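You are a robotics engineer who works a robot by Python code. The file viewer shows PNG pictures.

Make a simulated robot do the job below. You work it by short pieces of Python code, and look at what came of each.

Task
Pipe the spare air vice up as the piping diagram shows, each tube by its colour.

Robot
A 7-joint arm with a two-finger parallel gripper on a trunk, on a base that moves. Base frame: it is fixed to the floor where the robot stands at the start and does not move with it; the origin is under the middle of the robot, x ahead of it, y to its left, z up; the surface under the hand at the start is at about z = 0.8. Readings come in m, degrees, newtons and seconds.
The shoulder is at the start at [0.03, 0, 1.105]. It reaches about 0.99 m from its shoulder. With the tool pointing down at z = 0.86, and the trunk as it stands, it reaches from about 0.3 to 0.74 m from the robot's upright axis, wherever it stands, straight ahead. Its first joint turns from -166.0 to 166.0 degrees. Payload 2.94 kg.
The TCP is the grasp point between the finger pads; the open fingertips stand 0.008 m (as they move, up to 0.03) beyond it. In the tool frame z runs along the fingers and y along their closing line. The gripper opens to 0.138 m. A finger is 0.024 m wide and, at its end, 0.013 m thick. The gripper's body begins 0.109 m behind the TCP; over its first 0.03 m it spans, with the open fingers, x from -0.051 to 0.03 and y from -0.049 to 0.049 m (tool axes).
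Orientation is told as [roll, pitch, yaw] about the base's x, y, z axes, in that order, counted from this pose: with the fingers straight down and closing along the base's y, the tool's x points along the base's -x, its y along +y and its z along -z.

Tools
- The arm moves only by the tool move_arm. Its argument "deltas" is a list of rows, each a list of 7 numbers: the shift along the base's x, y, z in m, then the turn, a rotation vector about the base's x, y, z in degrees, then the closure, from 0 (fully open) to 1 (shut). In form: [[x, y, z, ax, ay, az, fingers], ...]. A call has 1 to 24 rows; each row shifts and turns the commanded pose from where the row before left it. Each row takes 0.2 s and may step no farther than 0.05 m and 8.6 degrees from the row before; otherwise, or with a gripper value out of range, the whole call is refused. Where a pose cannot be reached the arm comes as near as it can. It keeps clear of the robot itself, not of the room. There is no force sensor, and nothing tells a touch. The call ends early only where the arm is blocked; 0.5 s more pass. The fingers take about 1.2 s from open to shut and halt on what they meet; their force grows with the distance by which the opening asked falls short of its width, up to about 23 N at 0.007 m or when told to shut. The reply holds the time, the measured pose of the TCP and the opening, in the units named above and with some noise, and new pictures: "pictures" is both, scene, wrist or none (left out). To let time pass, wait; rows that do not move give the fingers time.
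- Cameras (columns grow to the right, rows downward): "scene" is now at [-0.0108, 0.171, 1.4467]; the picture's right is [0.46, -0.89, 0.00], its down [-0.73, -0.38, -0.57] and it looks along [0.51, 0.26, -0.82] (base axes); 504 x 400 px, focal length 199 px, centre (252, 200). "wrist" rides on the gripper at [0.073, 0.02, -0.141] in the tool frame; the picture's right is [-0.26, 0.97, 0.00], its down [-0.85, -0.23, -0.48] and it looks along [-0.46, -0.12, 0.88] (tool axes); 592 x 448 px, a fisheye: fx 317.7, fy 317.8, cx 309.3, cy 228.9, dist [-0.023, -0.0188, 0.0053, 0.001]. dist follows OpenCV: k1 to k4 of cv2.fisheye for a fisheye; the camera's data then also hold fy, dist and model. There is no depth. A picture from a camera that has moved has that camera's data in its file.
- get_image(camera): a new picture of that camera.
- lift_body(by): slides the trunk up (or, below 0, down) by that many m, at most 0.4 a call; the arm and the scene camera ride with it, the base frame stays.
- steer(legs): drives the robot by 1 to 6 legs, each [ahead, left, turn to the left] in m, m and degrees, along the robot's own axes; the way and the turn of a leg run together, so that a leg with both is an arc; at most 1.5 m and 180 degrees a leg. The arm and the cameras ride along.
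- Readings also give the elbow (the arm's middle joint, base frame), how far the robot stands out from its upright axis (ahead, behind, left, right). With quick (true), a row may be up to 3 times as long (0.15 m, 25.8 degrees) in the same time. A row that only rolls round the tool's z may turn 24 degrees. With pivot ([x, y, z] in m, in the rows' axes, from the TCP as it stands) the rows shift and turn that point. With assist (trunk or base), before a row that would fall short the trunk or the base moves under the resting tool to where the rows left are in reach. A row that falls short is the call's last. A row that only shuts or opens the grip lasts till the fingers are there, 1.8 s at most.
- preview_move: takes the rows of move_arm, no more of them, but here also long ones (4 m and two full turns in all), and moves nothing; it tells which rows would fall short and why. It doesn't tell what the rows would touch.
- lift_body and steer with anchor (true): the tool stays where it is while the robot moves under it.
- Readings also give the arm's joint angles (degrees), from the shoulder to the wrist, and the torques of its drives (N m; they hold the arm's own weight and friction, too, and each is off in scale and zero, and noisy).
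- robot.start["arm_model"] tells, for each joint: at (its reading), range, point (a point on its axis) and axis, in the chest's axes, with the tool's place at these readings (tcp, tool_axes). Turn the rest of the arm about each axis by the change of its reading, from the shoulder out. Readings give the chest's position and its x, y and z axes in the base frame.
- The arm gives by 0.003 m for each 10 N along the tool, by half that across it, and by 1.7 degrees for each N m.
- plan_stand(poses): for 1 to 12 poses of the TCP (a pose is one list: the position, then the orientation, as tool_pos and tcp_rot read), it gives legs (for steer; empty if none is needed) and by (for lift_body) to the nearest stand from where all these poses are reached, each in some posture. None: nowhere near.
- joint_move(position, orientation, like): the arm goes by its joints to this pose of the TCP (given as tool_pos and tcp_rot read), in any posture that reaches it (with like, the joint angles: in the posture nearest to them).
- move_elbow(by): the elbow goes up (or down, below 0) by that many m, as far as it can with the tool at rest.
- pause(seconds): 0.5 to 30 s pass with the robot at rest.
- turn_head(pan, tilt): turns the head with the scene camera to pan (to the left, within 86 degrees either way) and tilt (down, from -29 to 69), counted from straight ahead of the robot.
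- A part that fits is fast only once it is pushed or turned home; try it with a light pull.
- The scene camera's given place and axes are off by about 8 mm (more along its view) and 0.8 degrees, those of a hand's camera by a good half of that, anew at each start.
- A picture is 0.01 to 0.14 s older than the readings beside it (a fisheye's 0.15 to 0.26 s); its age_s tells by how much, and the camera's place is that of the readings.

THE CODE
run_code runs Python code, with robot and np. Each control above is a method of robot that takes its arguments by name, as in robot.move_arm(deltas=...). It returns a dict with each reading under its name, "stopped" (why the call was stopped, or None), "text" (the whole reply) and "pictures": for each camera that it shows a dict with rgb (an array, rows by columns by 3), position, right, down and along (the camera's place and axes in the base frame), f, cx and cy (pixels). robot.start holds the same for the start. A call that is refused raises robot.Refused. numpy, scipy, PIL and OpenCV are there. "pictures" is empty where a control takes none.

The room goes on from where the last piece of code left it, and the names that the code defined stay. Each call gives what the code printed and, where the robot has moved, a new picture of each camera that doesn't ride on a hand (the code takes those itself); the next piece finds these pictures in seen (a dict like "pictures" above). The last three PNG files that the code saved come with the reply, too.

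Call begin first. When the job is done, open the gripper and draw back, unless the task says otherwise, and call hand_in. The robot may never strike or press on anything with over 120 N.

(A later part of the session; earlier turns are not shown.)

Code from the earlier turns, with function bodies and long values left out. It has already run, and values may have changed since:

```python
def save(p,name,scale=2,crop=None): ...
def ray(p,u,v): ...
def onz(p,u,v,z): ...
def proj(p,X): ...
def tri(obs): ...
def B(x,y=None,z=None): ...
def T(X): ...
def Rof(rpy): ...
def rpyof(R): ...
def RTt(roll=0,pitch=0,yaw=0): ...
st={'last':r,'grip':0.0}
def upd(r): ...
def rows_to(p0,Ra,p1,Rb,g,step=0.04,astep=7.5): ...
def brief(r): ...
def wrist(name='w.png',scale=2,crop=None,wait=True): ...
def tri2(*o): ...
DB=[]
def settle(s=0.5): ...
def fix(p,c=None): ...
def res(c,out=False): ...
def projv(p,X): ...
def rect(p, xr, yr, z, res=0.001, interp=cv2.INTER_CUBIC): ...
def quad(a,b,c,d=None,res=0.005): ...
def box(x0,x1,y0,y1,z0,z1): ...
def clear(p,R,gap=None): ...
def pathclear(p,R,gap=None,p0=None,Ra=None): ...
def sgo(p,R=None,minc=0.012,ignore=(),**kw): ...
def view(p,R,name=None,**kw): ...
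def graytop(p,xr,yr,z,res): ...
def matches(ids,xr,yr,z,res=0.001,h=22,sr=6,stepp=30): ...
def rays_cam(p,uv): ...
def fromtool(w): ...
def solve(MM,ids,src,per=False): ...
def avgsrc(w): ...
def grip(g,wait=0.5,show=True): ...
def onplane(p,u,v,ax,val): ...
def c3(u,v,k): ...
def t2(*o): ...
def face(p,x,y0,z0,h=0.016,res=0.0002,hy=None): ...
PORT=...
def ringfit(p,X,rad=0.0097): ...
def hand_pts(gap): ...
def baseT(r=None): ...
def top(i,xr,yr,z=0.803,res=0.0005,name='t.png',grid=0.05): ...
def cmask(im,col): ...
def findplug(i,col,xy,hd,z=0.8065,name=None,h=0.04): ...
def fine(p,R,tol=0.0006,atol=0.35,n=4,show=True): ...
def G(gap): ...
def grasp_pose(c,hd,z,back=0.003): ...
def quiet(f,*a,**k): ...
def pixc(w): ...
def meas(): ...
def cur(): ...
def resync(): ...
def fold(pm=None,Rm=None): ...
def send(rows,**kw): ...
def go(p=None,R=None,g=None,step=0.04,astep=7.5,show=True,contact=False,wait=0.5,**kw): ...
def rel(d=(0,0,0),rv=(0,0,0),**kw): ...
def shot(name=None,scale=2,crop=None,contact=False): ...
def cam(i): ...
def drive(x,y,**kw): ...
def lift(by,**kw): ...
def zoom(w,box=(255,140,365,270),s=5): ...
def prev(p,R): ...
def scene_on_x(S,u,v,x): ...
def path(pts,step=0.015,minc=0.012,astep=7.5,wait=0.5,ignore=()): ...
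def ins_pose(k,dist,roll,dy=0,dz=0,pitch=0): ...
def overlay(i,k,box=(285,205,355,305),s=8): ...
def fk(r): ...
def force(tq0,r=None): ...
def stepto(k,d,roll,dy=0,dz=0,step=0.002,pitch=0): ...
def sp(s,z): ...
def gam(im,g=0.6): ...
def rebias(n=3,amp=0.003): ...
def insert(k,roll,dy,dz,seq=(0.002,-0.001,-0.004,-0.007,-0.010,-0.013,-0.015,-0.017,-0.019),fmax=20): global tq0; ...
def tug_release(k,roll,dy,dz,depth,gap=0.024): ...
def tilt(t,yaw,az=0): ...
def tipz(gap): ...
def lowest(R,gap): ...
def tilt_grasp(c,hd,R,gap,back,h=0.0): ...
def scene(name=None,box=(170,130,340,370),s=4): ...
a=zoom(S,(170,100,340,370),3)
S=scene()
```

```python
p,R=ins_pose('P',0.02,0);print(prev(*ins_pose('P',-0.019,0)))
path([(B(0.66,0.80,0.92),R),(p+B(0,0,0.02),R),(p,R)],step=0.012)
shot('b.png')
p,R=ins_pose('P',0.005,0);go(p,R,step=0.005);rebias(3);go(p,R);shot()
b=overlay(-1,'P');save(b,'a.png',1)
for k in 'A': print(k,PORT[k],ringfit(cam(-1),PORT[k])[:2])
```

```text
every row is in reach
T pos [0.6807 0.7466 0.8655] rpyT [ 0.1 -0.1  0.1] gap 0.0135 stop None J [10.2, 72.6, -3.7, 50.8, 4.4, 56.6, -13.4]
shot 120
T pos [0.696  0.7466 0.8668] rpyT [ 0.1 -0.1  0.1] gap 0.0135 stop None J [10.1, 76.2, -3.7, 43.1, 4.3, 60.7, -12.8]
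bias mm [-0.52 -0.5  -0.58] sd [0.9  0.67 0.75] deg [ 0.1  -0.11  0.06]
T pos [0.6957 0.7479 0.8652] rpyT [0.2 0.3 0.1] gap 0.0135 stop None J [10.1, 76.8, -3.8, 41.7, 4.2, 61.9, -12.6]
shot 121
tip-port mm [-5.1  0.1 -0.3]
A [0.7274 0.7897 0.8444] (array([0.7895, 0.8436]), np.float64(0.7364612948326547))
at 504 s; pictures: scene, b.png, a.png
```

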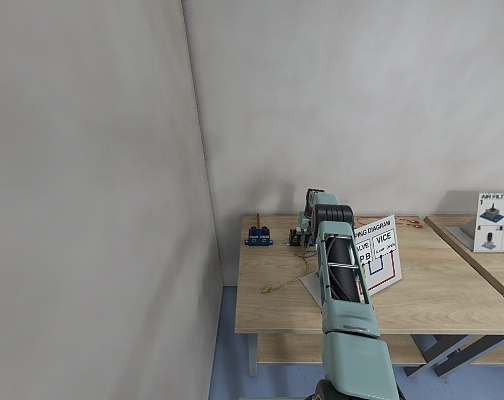

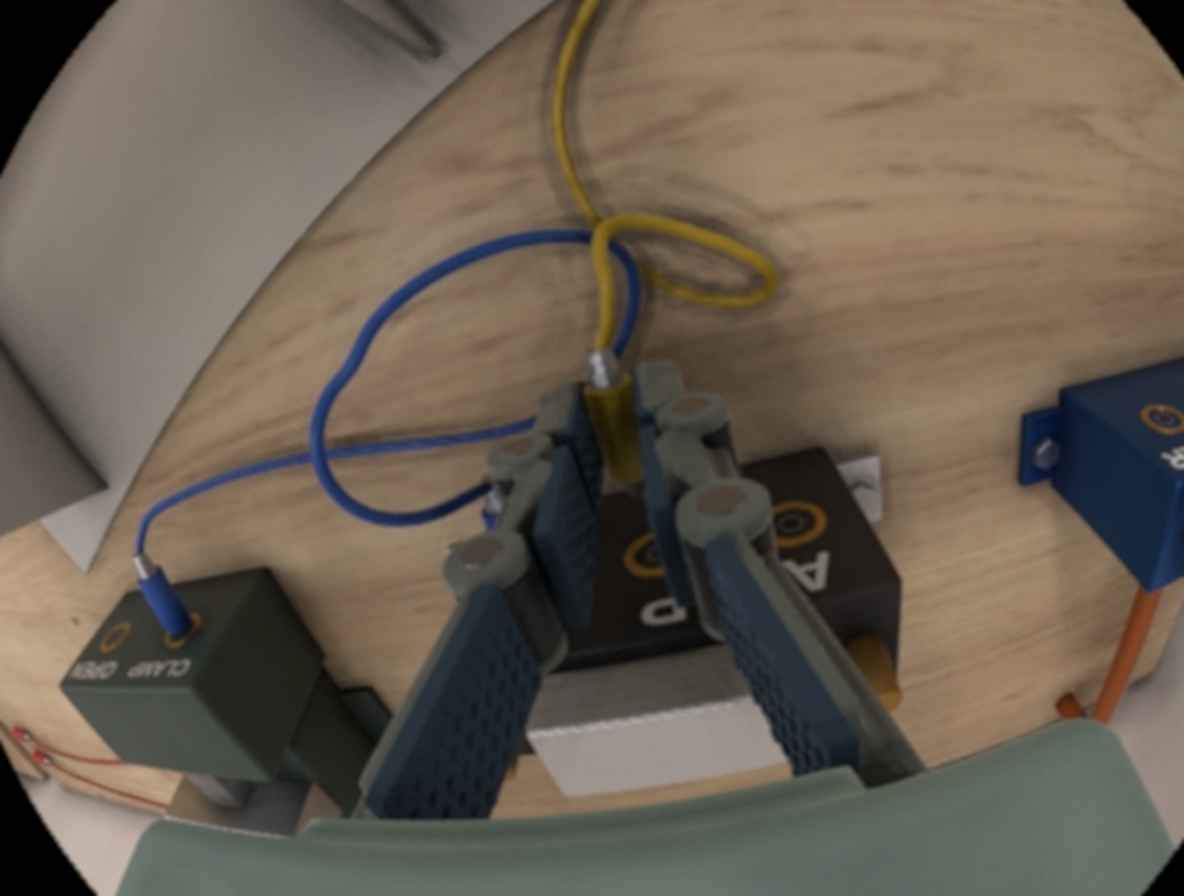

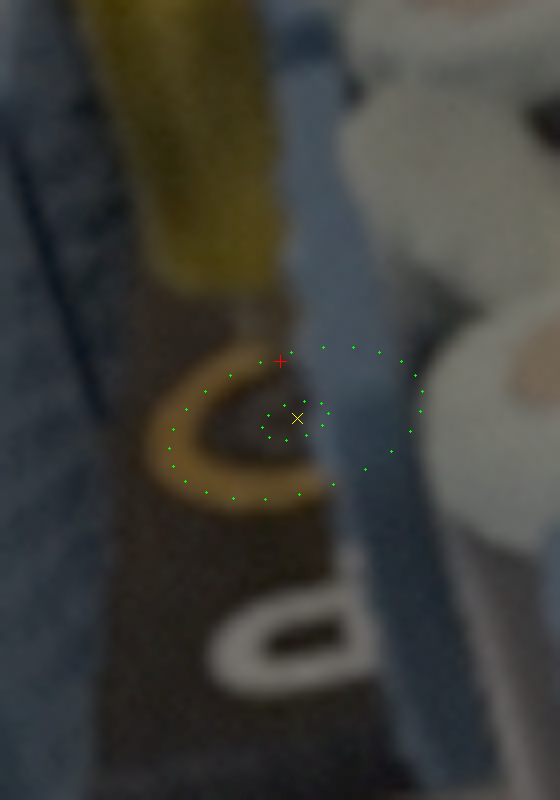

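```python
log=insert('P',0,0.0002,-0.0003)
```

```text
cmd -2.0  tip [-1.8  0.4  0. ] F [-0.3 -0.4  5.4] gap 0.0135
cmd 1.0  tip [0.8 0.7 0.5] F [ 2.5 -0.5 -2.7] gap 0.0135
cmd 4.0  tip [2.1 1.3 1.2] F [ 4.8 -0.5 -3. ] gap 0.0135
cmd 7.0  tip [3.6 1.2 0.5] F [ 8.4 -2.  -3.9] gap 0.0135
cmd 10.0  tip [4.5 0.4 0. ] F [13.2 -2.2 -4.2] gap 0.0135
cmd 13.0  tip [8.5 0.7 1.1] F [11.9 -2.4 -3.3] gap 0.0135
cmd 15.0  tip [8.9 0.1 1.1] F [12.3 -2.4 -2.6] gap 0.0135
cmd 17.0  tip [8.7 0.1 0.9] F [18.5 -4.4 -5.3] gap 0.0135
cmd 19.0  tip [9.2 0.4 0.7] F [22.6 -5.  -5.5] gap 0.0135
at 514 s; pictures: scene, a.png
```

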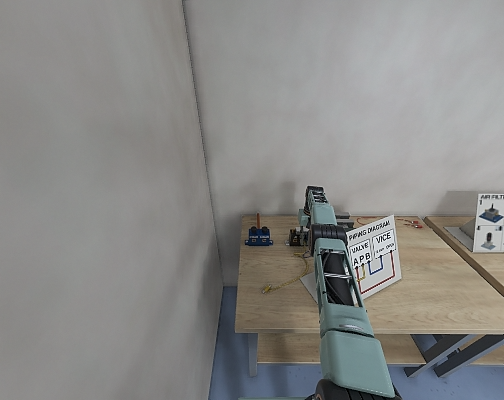

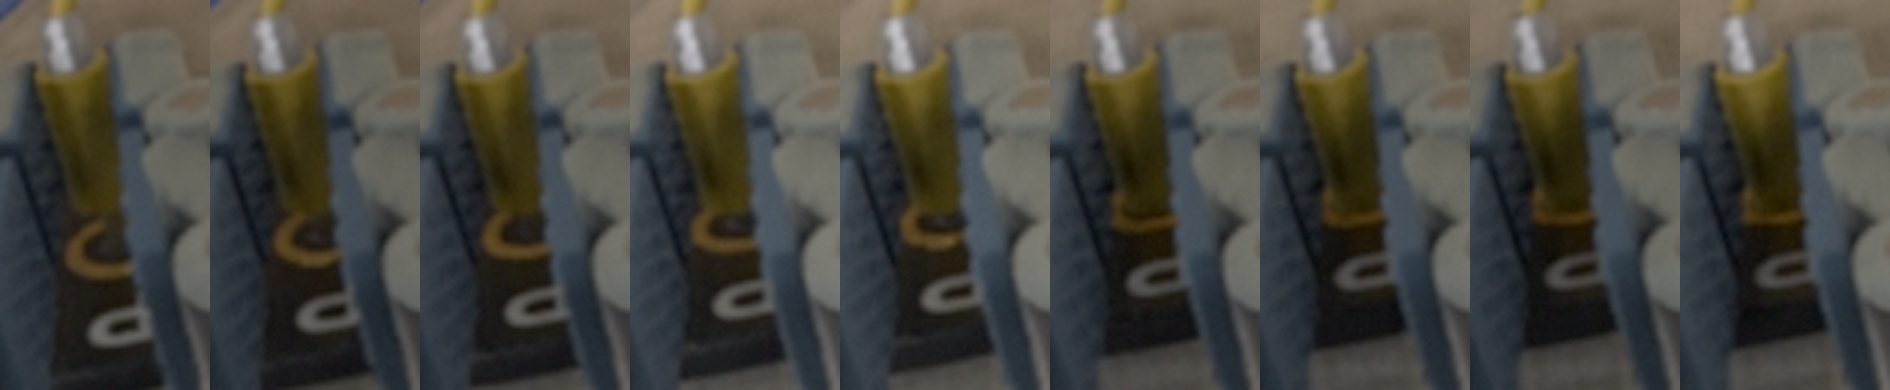

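```python
if tug_release('P',0,0.0004,0.0006,0.0088,gap=0.022):
    shot('a.png',4,(200,120,420,330))
    path([(B(0.66,0.82,0.96),RTt(0,0,0)),(B(0.56,0.93,0.96),RTt(0,0,-20))],step=0.025);grip(0.5)
    shot('b.png')
    top(-1,(0.36,0.74),(0.70,1.08),z=0.807,res=0.0004,grid=0.02)
```

```text
cmd 9.8  tip [9.5 0.6 0.4] F [ 1.4 -2.8 -0.2] gap 0.0135
cmd 6.8  tip [9.8 0.3 0.7] F [-3.8 -2.8  0.8] gap 0.0135
cmd 4.8  tip [9.5 0.  0.7] F [-7.8 -1.4  1.6] gap 0.0135
cmd 9.3  tip [9.5 0.2 0.6] F [ 1.7 -2.7 -1. ] gap 0.0135
grip 0.8405797101449275 gap 0.0216
T pos [0.6961 0.7466 0.9086] rpyT [-0.2  0.3 -0.4] gap 0.0216 stop None J [10.0, 72.2, -3.9, 44.3, 4.0, 63.9, -12.3]
shot 135
T pos [0.5609 0.9288 0.9619] rpyT [ -0.2   0.2 -20. ] gap 0.0216 stop None J [-12.2, 43.8, -9.9, 93.5, 9.8, 43.9, 18.3]
grip 0.5 gap 0.0687
shot 136
at 526 s; pictures: scene, a.png, b.png, t.png
```

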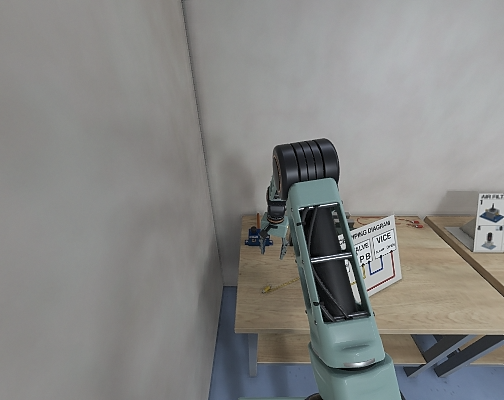

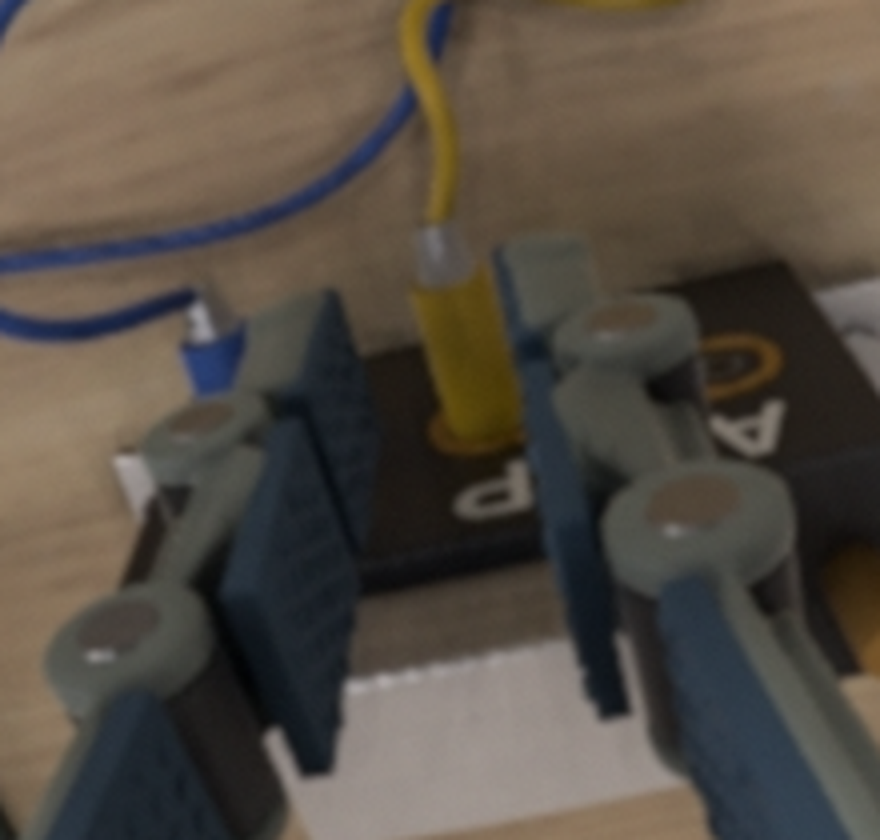

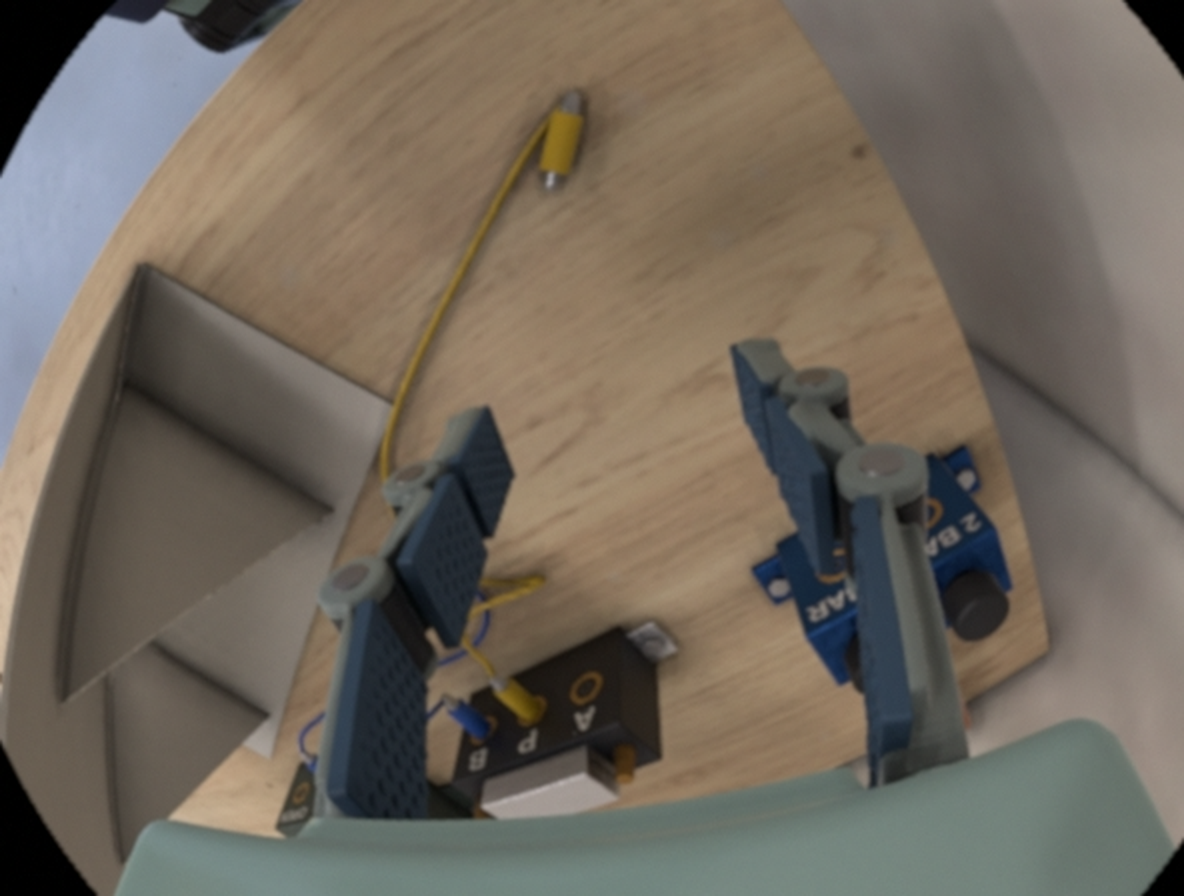

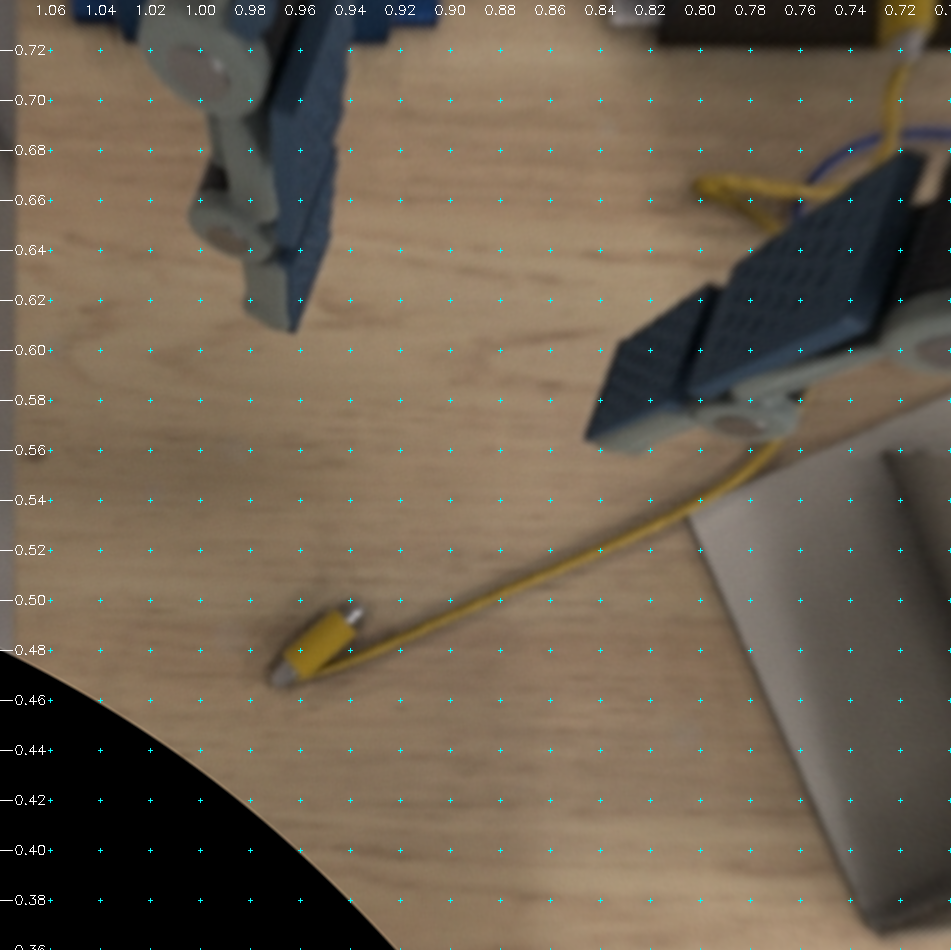

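```python
grip(G(0.03))
path([(B(0.475,0.958,0.87),RTt(0,0,-47))],step=0.025)
shot('b.png',4,(220,110,400,300))
c,hd=findplug(-1,'yellow',(0.482,0.952),-47,z=0.807,name='a.png')
```

```text
grip 0.782608695652174 gap 0.0296
T pos [0.4764 0.9576 0.8706] rpyT [ -0.2  -0.1 -47. ] gap 0.0296 stop None J [-19.5, 47.5, -12.0, 109.8, 21.2, 25.0, 39.4]
shot 137
plug c=[0.4815 0.9511] hd=-45.1 L=0.0277 W=0.0139
at 529 s; pictures: scene, b.png, a.png
```

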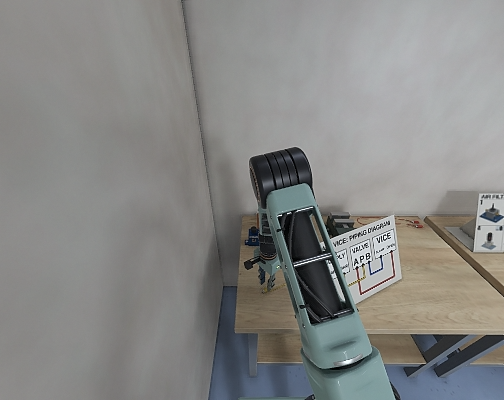

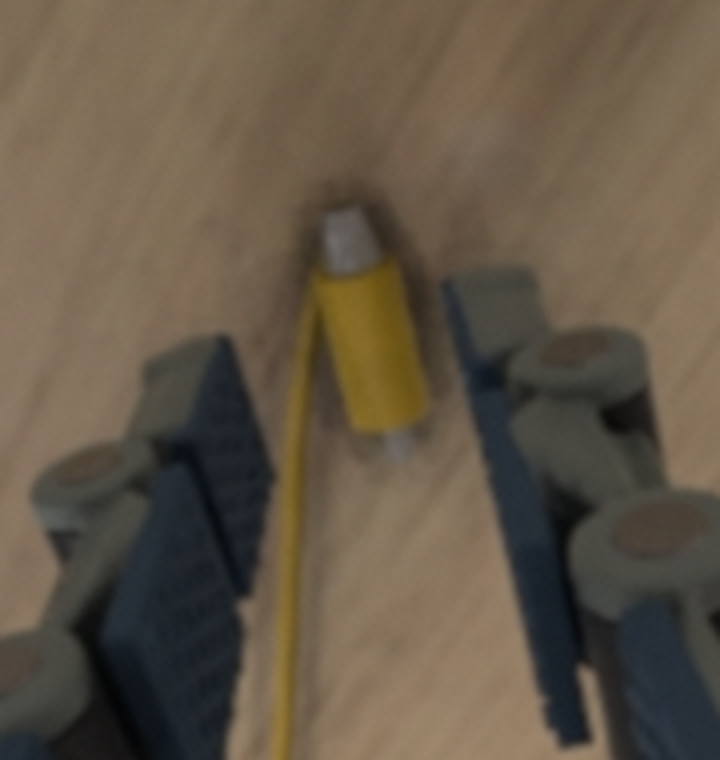

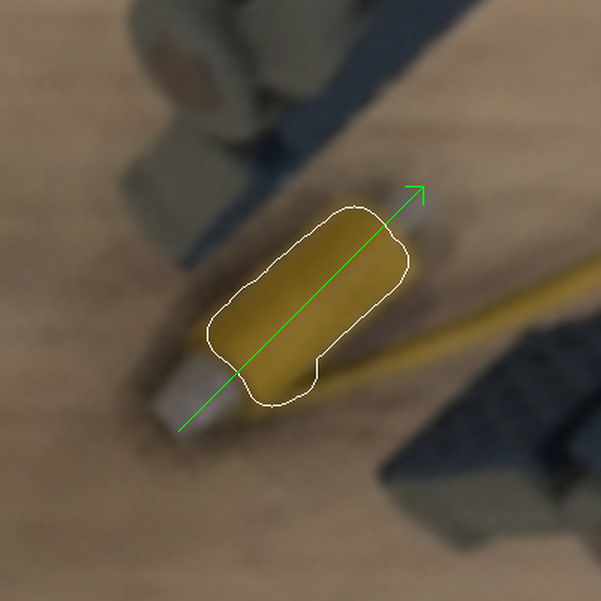

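```python
c=c+np.array([0.0005,0.0003]);hd=-47.5
grip(G(0.019))
p,R=grasp_pose(c,hd,0.842,back=0.003);go(p,R,step=0.008)
tq0=np.array(st['last']['joint torques'])
p,R=grasp_pose(c,hd,0.8328,back=0.003);go(p,R,step=0.003,contact=True);print(force(tq0))
w1=shot(contact=True);grip(1.0);w2=shot(contact=True)
rel((0,0,0.02),step=0.005);w3=shot()
save(gam(np.hstack([zoom(w) for w in (w1,w2,w3)]),.7),'a.png',1)
```

```text
grip 0.8623188405797102 gap 0.0187
T pos [0.4808 0.9543 0.8417] rpyT [ -0.2   0.1 -47.6] gap 0.0187 stop None J [-17.9, 51.6, -10.8, 107.7, 22.0, 22.9, 38.7]
lag mm [ 0.1  0.6 -0.1] deg [-0.1  0.2 -0.1] tq [-0.45, -19.43, -2.36, -5.03, 0.08, 0.0, 0.01]
T pos [0.48   0.9542 0.8327] rpyT [ -0.2   0.1 -47.6] gap 0.0187 stop None J [-17.7, 52.8, -10.4, 107.3, 22.2, 22.1, 38.6]
[-0.0146  0.1371 -0.85  ]
shot 138
grip 1.0 gap 0.0136
shot 139
T pos [0.4806 0.9539 0.8524] rpyT [ -0.2   0.1 -47.6] gap 0.0136 stop None J [-18.3, 50.2, -11.2, 108.5, 21.7, 23.6, 38.9]
shot 140
at 537 s; pictures: scene, a.png
```

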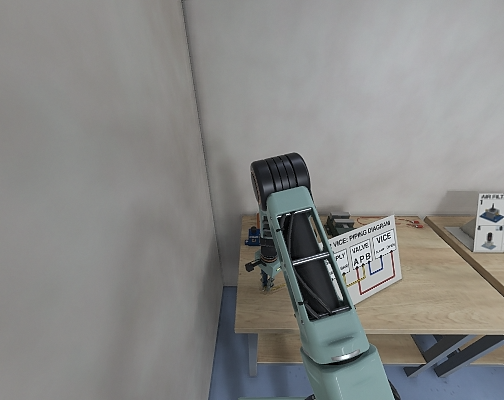

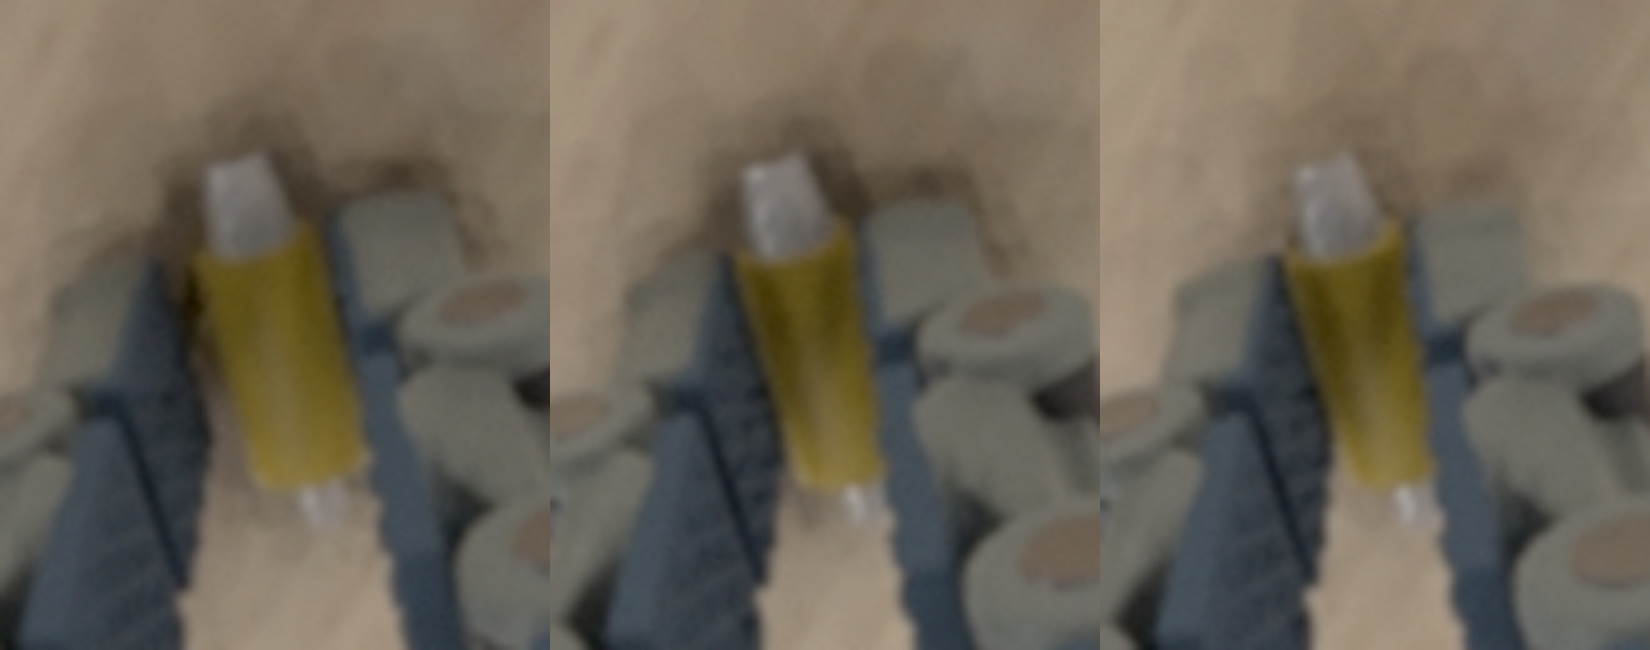

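```python
path([(B(0.48,0.97,0.90),RTt(0,0,-30)),(B(0.48,0.99,0.98),RTt(0,0,10))],step=0.01,astep=5)
shot('b.png')
```

```text
T pos [0.4793 0.9892 0.9789] rpyT [0.1 0.1 9.7] gap 0.0136 stop None J [-15.0, 33.4, -1.8, 109.3, 1.7, 37.5, 2.7]
shot 141
at 541 s; pictures: scene, b.png
```

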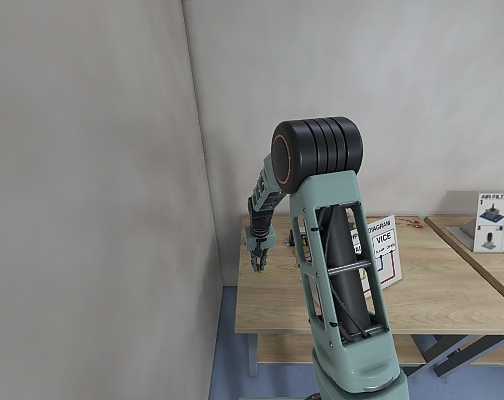

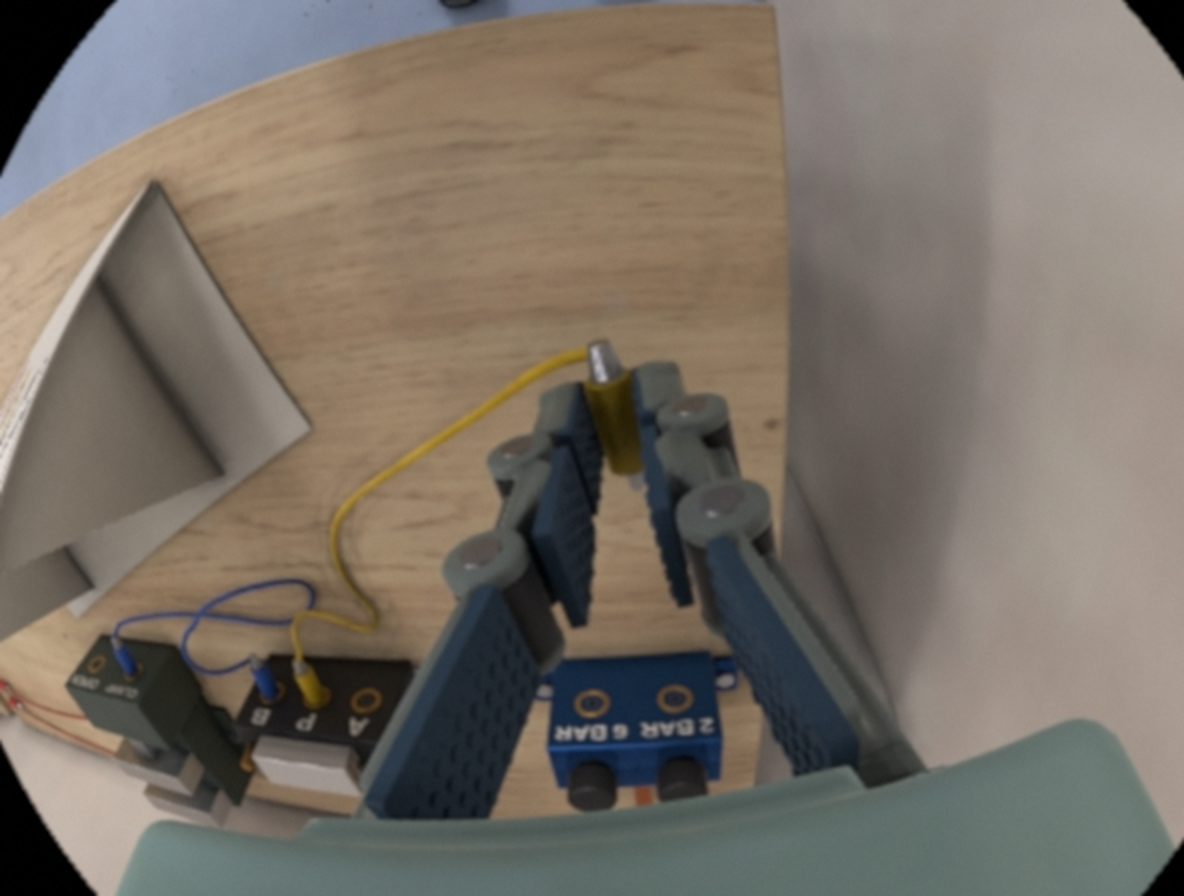

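```python
go(B(0.43,1.0,0.96),RTt(0,0,10),step=0.008);tq0=np.array(st['last']['joint torques'])
for x in (0.415,0.40):
    go(B(x,1.005,0.955),step=0.005,contact=True,show=False);F=force(tq0);print(F)
    if np.hypot(*F[:2])>1.2: break
shot('b.png',contact=True)
R=RTt(0,0,20)
path([(B(0.50,1.0,0.87),R),(B(0.56,0.99,0.85),R),(B(0.58,0.99,0.838),R)],step=0.012,minc=0.003)
tq0=np.array(st['last']['joint torques'])
go(B(0.58,0.99,0.8338),R,step=0.002,contact=True);print(force(tq0))
w1=shot(contact=True)
save(gam(zoom(w1,(200,100,400,300),4),.8),'a.png',1)
```

```text
T pos [0.4299 1.0009 0.959 ] rpyT [ 0.  -0.1 10.3] gap 0.0136 stop None J [-17.8, 31.3, -1.6, 118.8, 1.6, 30.0, 5.2]
lag mm [-0.4 -0.3 -0.2] deg [ 0.  -0.1  0.3] tq [-0.47, -15.72, -1.36, -6.11, 0.06, 0.0, 0.0]
[ 0.1741 -0.0038 -1.4402]
lag mm [ 0.4 -1.4  0.2] deg [ 0.  -0.1  0.3] tq [-0.59, -15.31, -1.36, -5.94, 0.09, 0.02, 0.04]
[ 0.1041  0.1099 -2.3881]
shot 142
T pos [0.5809 0.9905 0.8378] rpyT [ 0.1 -0.3 19.9] gap 0.0136 stop None J [-10.0, 60.6, 1.6, 83.8, -2.3, 35.4, -6.8]
lag mm [ 0.2  0.2 -0.4] deg [ 0.2 -0.2 -0.1] tq [-0.44, -22.77, -0.9, -6.95, 0.07, 0.0, 0.02]
T pos [0.5802 0.9902 0.8334] rpyT [ 0.1 -0.3 19.9] gap 0.0136 stop None J [-9.9, 61.1, 1.6, 83.6, -2.3, 35.1, -6.9]
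[-0.0702  0.0586 -0.1029]
shot 143
at 553 s; pictures: scene, b.png, a.png
```

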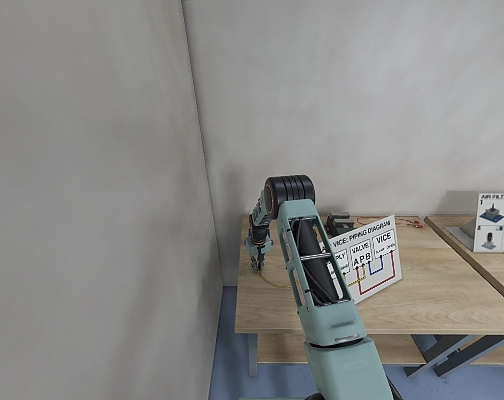

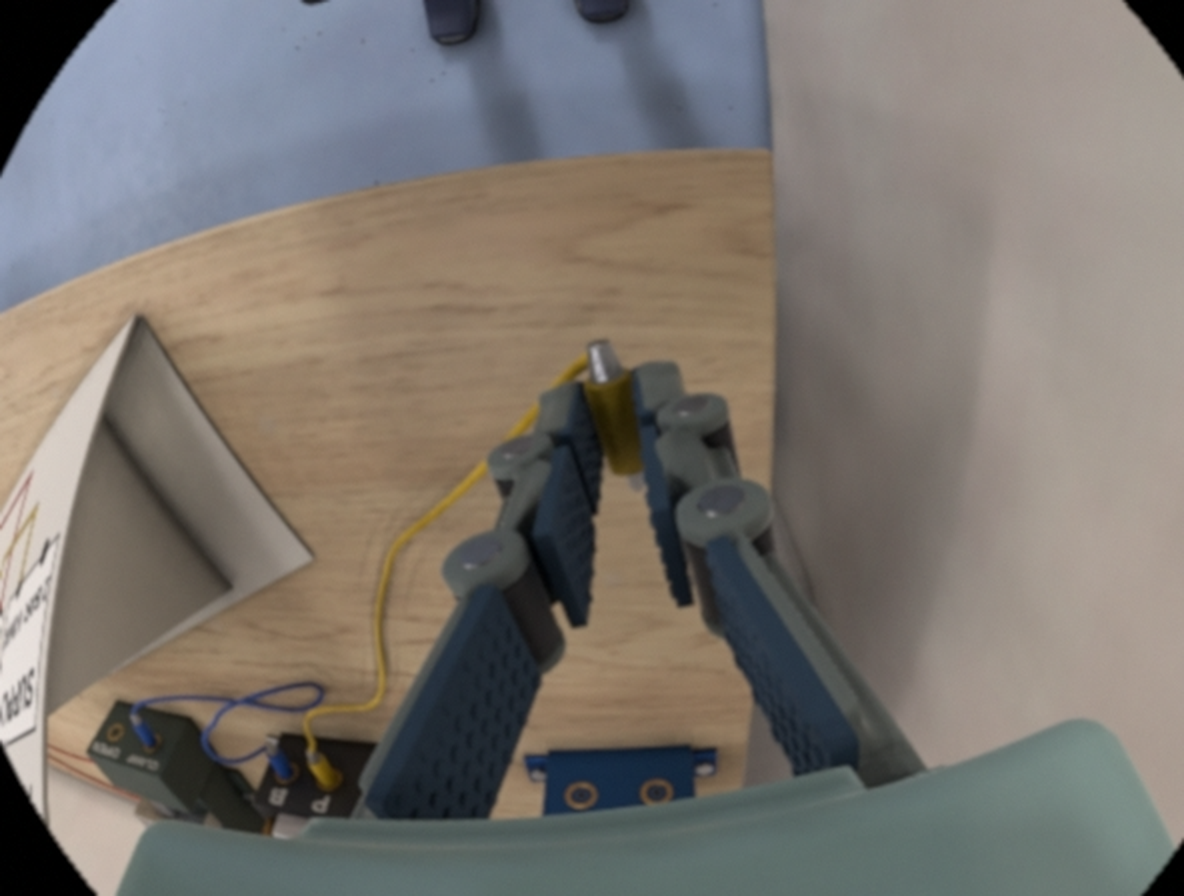

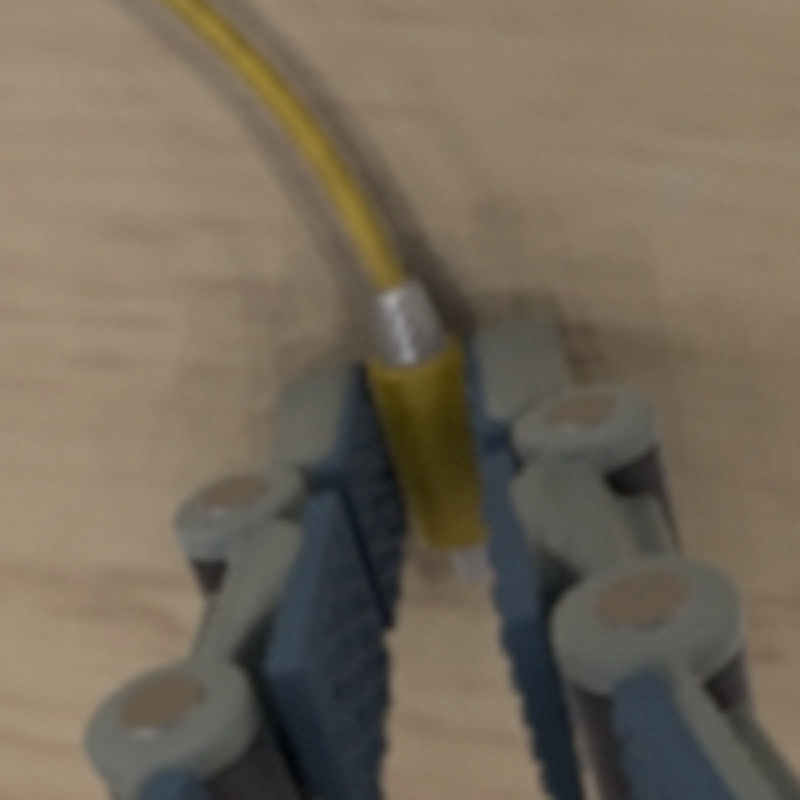

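```python
grip(G(0.018))
a=np.array([np.cos(np.radians(20)),np.sin(np.radians(20))])
go(B(0.58-a[0]*0.001,0.99-a[1]*0.001,0.8295),R,step=0.003,contact=True);print(force(tq0))
grip(1.0);rel((0,0,0.03),step=0.01);w1=shot()
save(gam(np.hstack([zoom(w) for w in (DB[39],DB[118],w1)]),.7),'a.png',1)
```

```text
grip 0.8695652173913044 gap 0.0182
lag mm [ 0.3 -0.3  2.3] deg [ 0.   0.2 -0.1] tq [-0.52, -22.76, -0.96, -6.93, 0.07, 0.01, 0.02]
T pos [0.5794 0.9893 0.8318] rpyT [ 0.1  0.2 19.9] gap 0.0182 stop None J [-9.8, 61.6, 1.7, 83.1, -2.3, 35.5, -7.0]
[-0.1023  0.0439 -0.1044]
grip 1.0 gap 0.0137
T pos [0.5788 0.9894 0.8591] rpyT [ 0.2  0.2 19.9] gap 0.0137 stop None J [-9.7, 58.0, 1.8, 84.7, -2.3, 37.6, -7.0]
shot 144
at 558 s; pictures: scene, a.png
```

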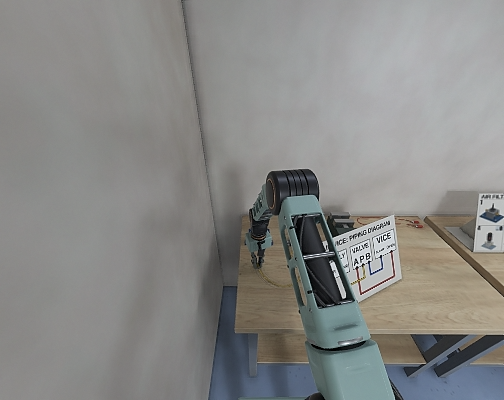

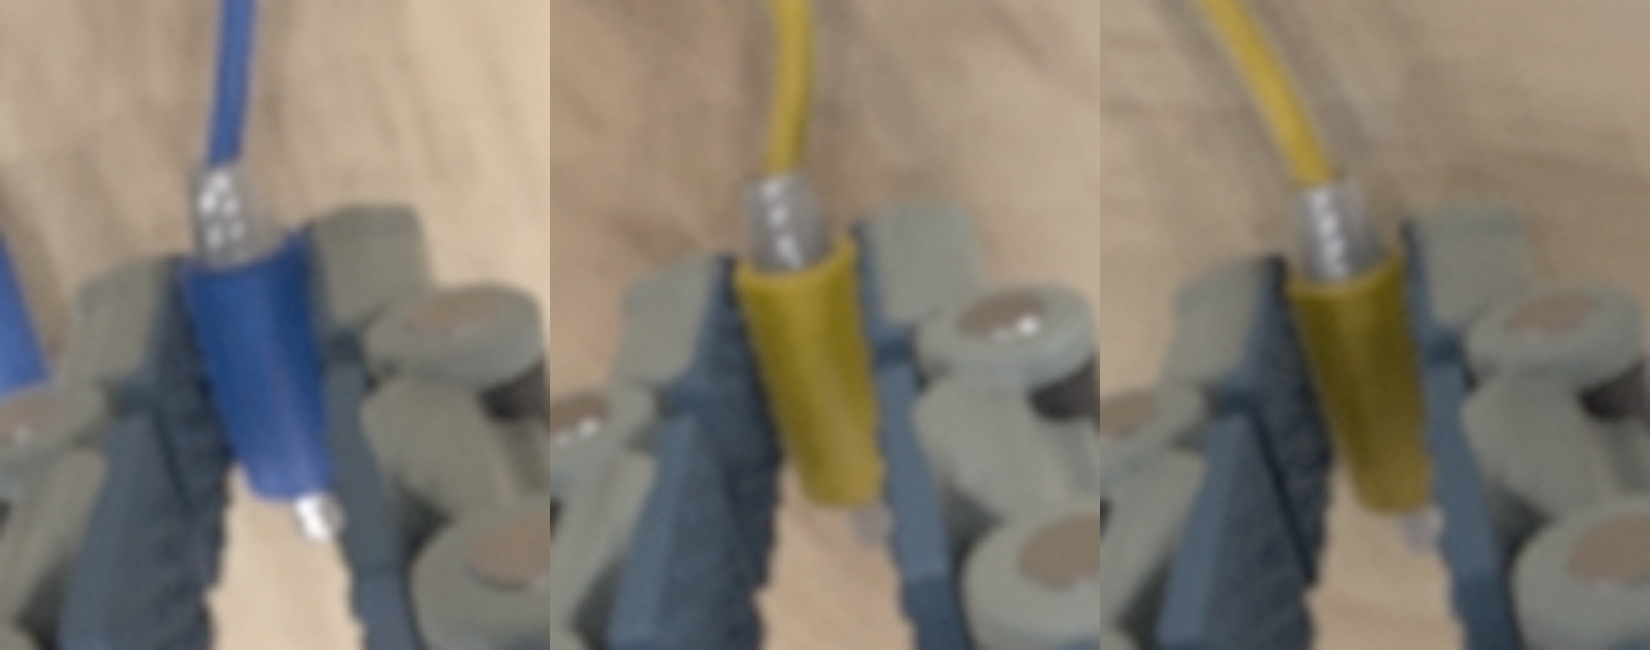

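```python
TIP=np.array([-0.0274,-0.0006,0.0230])
p,R=ins_pose('6',0.02,0);print(prev(*ins_pose('6',-0.019,0)))
path([(p,R)],step=0.012)
shot('b.png')
p,R=ins_pose('6',0.005,0);go(p,R,step=0.005);rebias(3);go(p,R);shot()
b=overlay(-1,'6');save(b,'a.png',1)
for k in '2': print(k,PORT[k],ringfit(cam(-1),PORT[k])[:2])
```

```text
every row is in reach
T pos [0.6794 0.9504 0.8678] rpyT [ 0.2  0.  -0.1] gap 0.0137 stop None J [-6.9, 70.4, -2.2, 55.3, 2.7, 54.3, 5.0]
shot 145
T pos [0.6959 0.9509 0.8686] rpyT [ 0.2  0.  -0.1] gap 0.0137 stop None J [-6.7, 73.8, -2.2, 47.9, 2.6, 58.2, 5.0]
bias mm [0.46 0.4  0.29] sd [0.96 0.47 0.38] deg [ 0.08 -0.11  0.03]
T pos [0.6956 0.9504 0.8682] rpyT [ 0.1 -0.1 -0. ] gap 0.0137 stop None J [-6.7, 73.8, -2.2, 48.0, 2.6, 58.1, 5.0]
shot 146
tip-port mm [-4.9  0.1  0.1]
2 [0.7277 1.0043 0.8444] (array([1.0053, 0.8447]), np.float64(0.9259962815423475))
at 570 s; pictures: scene, b.png, a.png
```

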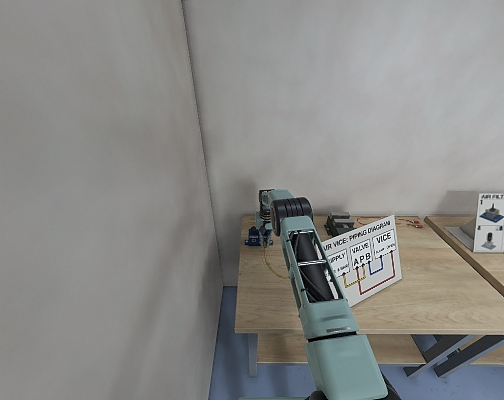

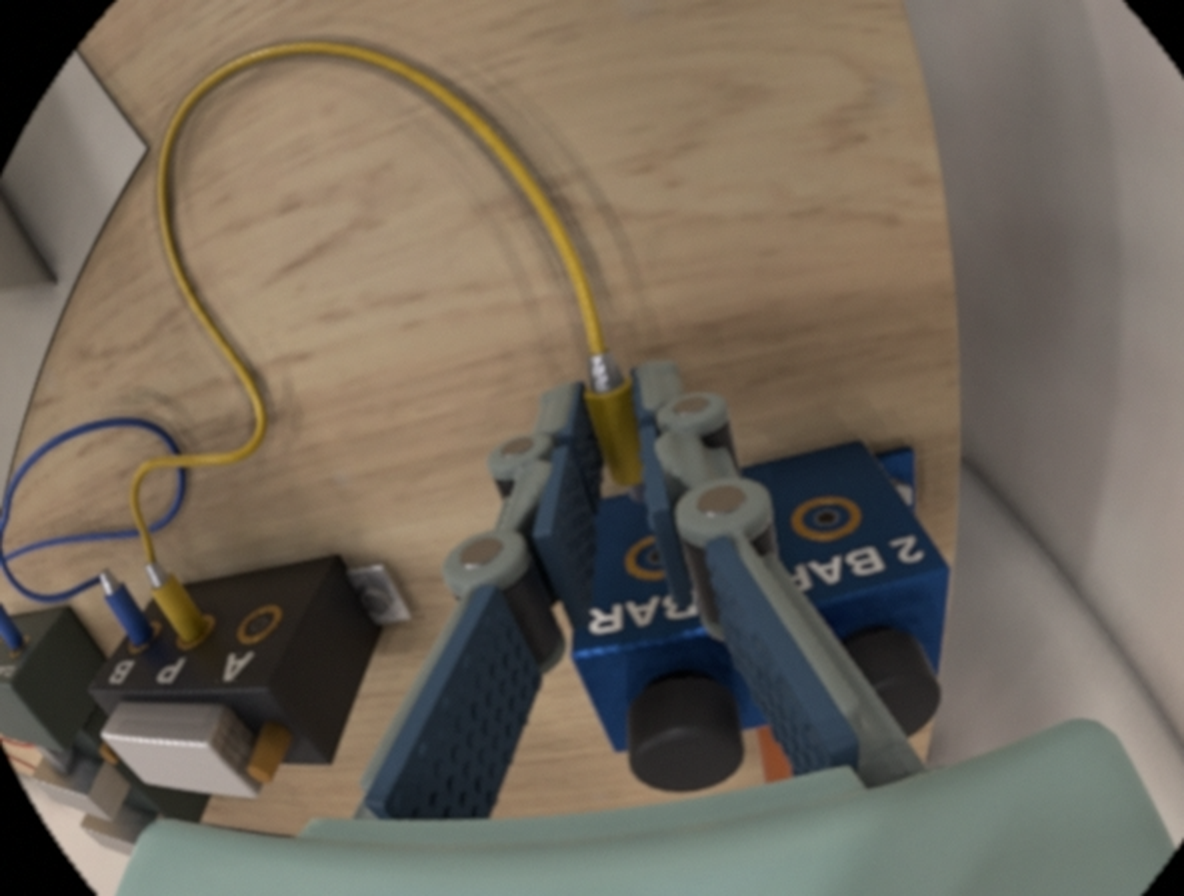

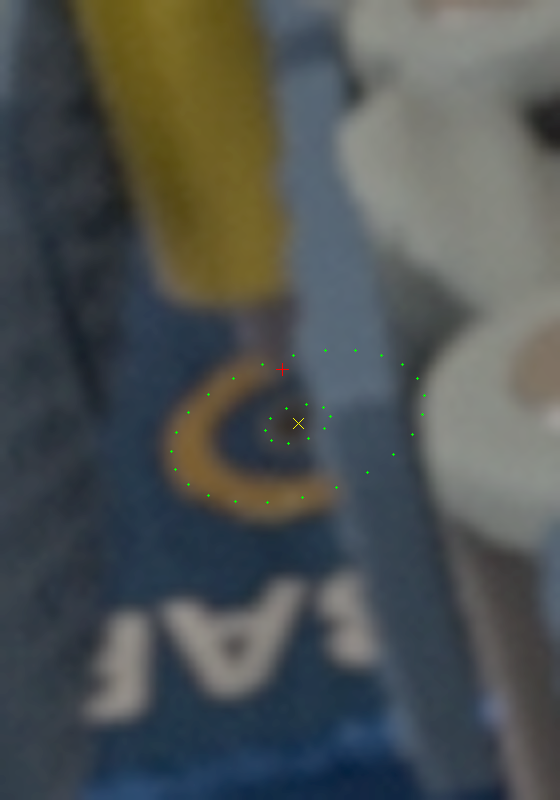

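```python
log=insert('6',0,0.0009,0.0003)
```

```text
cmd -2.0  tip [-2.6  0.2  0.4] F [-0.2 -0.1  5.6] gap 0.0137
cmd 1.0  tip [0.5 0.4 1. ] F [ 0.2 -0.1  0. ] gap 0.0137
cmd 4.0  tip [2.7 0.5 1.4] F [ 4.   0.3 -2.2] gap 0.0137
cmd 7.0  tip [ 3.9 -0.2  0.4] F [ 7.1  0.4 -1.2] gap 0.0137
cmd 10.0  tip [4.2 0.1 1.3] F [ 9.9  0.4 -2.1] gap 0.0137
cmd 13.0  tip [ 5.  -0.3  0.6] F [12.8 -0.5 -2.2] gap 0.0137
cmd 15.0  tip [ 6.7  0.4 -0. ] F [16.5  0.7 -5. ] gap 0.0137
cmd 17.0  tip [9.7 0.  1.1] F [13.2 -0.5 -3.5] gap 0.0137
cmd 19.0  tip [9.5 0.5 1.1] F [17.8 -0.3 -4.6] gap 0.0137
at 579 s; pictures: scene, a.png
```

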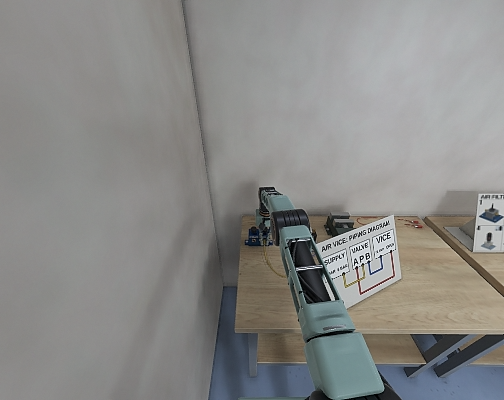

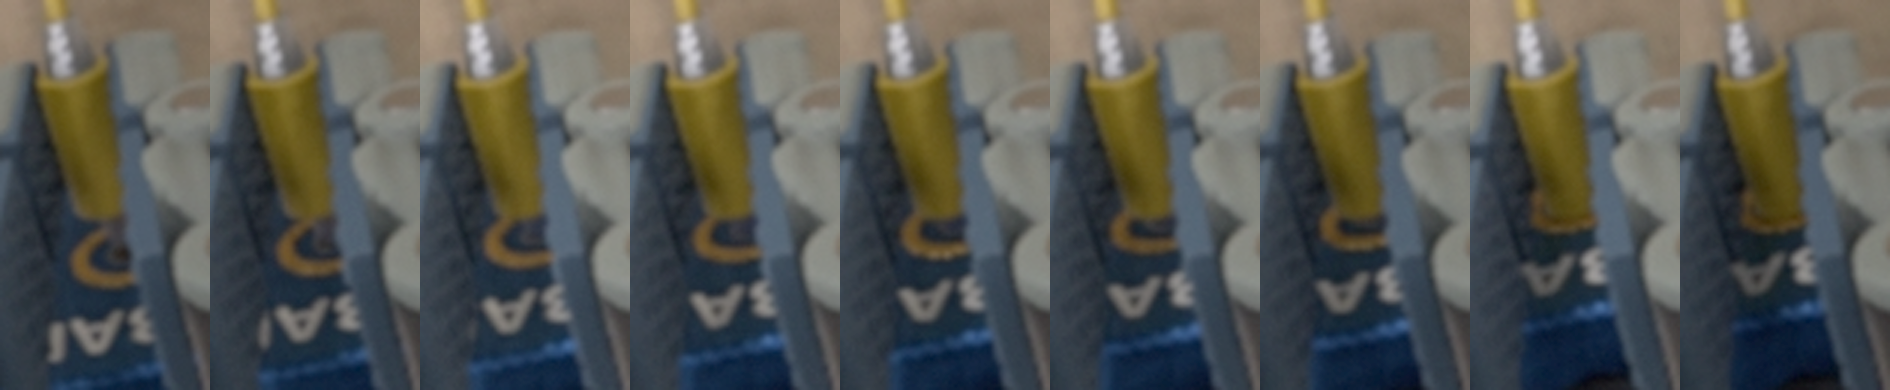

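```python
stepto('6',-0.021,0,0.0004,0.0008)
if tug_release('6',0,0.0003,0.0008,0.0096):
    shot('a.png',4,(200,120,420,330))
    path([(B(0.65,0.85,1.02),RTt(0,0,0))],step=0.025);grip(0.2)
    shot('b.png')
```

```text
cmd 21.0  tip [10.4  0.5  0.4] F [21.1 -0.8 -3.5] gap 0.0137
cmd 10.6  tip [10.   0.1  0.5] F [ 1.9 -2.4  0.7] gap 0.0137
cmd 7.6  tip [9.7 0.3 0.8] F [-3.7 -1.6  1.3] gap 0.0137
cmd 5.6  tip [10.3  0.6  1.6] F [-7.9 -1.7  2.1] gap 0.0137
cmd 10.1  tip [ 9.3 -0.2  0.8] F [-0.2 -2.4  0.1] gap 0.0137
grip 0.8260869565217391 gap 0.0238
T pos [0.695  0.9507 0.9082] rpyT [0.  0.1 0.2] gap 0.0238 stop None J [-6.8, 69.5, -2.3, 49.7, 2.4, 61.0, 5.1]
shot 161
T pos [0.6493 0.8477 1.0203] rpyT [-0.1  0.1  0.2] gap 0.0238 stop None J [1.9, 50.3, -2.4, 68.4, 2.0, 61.4, -4.1]
grip 0.2 gap 0.1101
shot 162
at 593 s; pictures: scene, a.png, b.png
```

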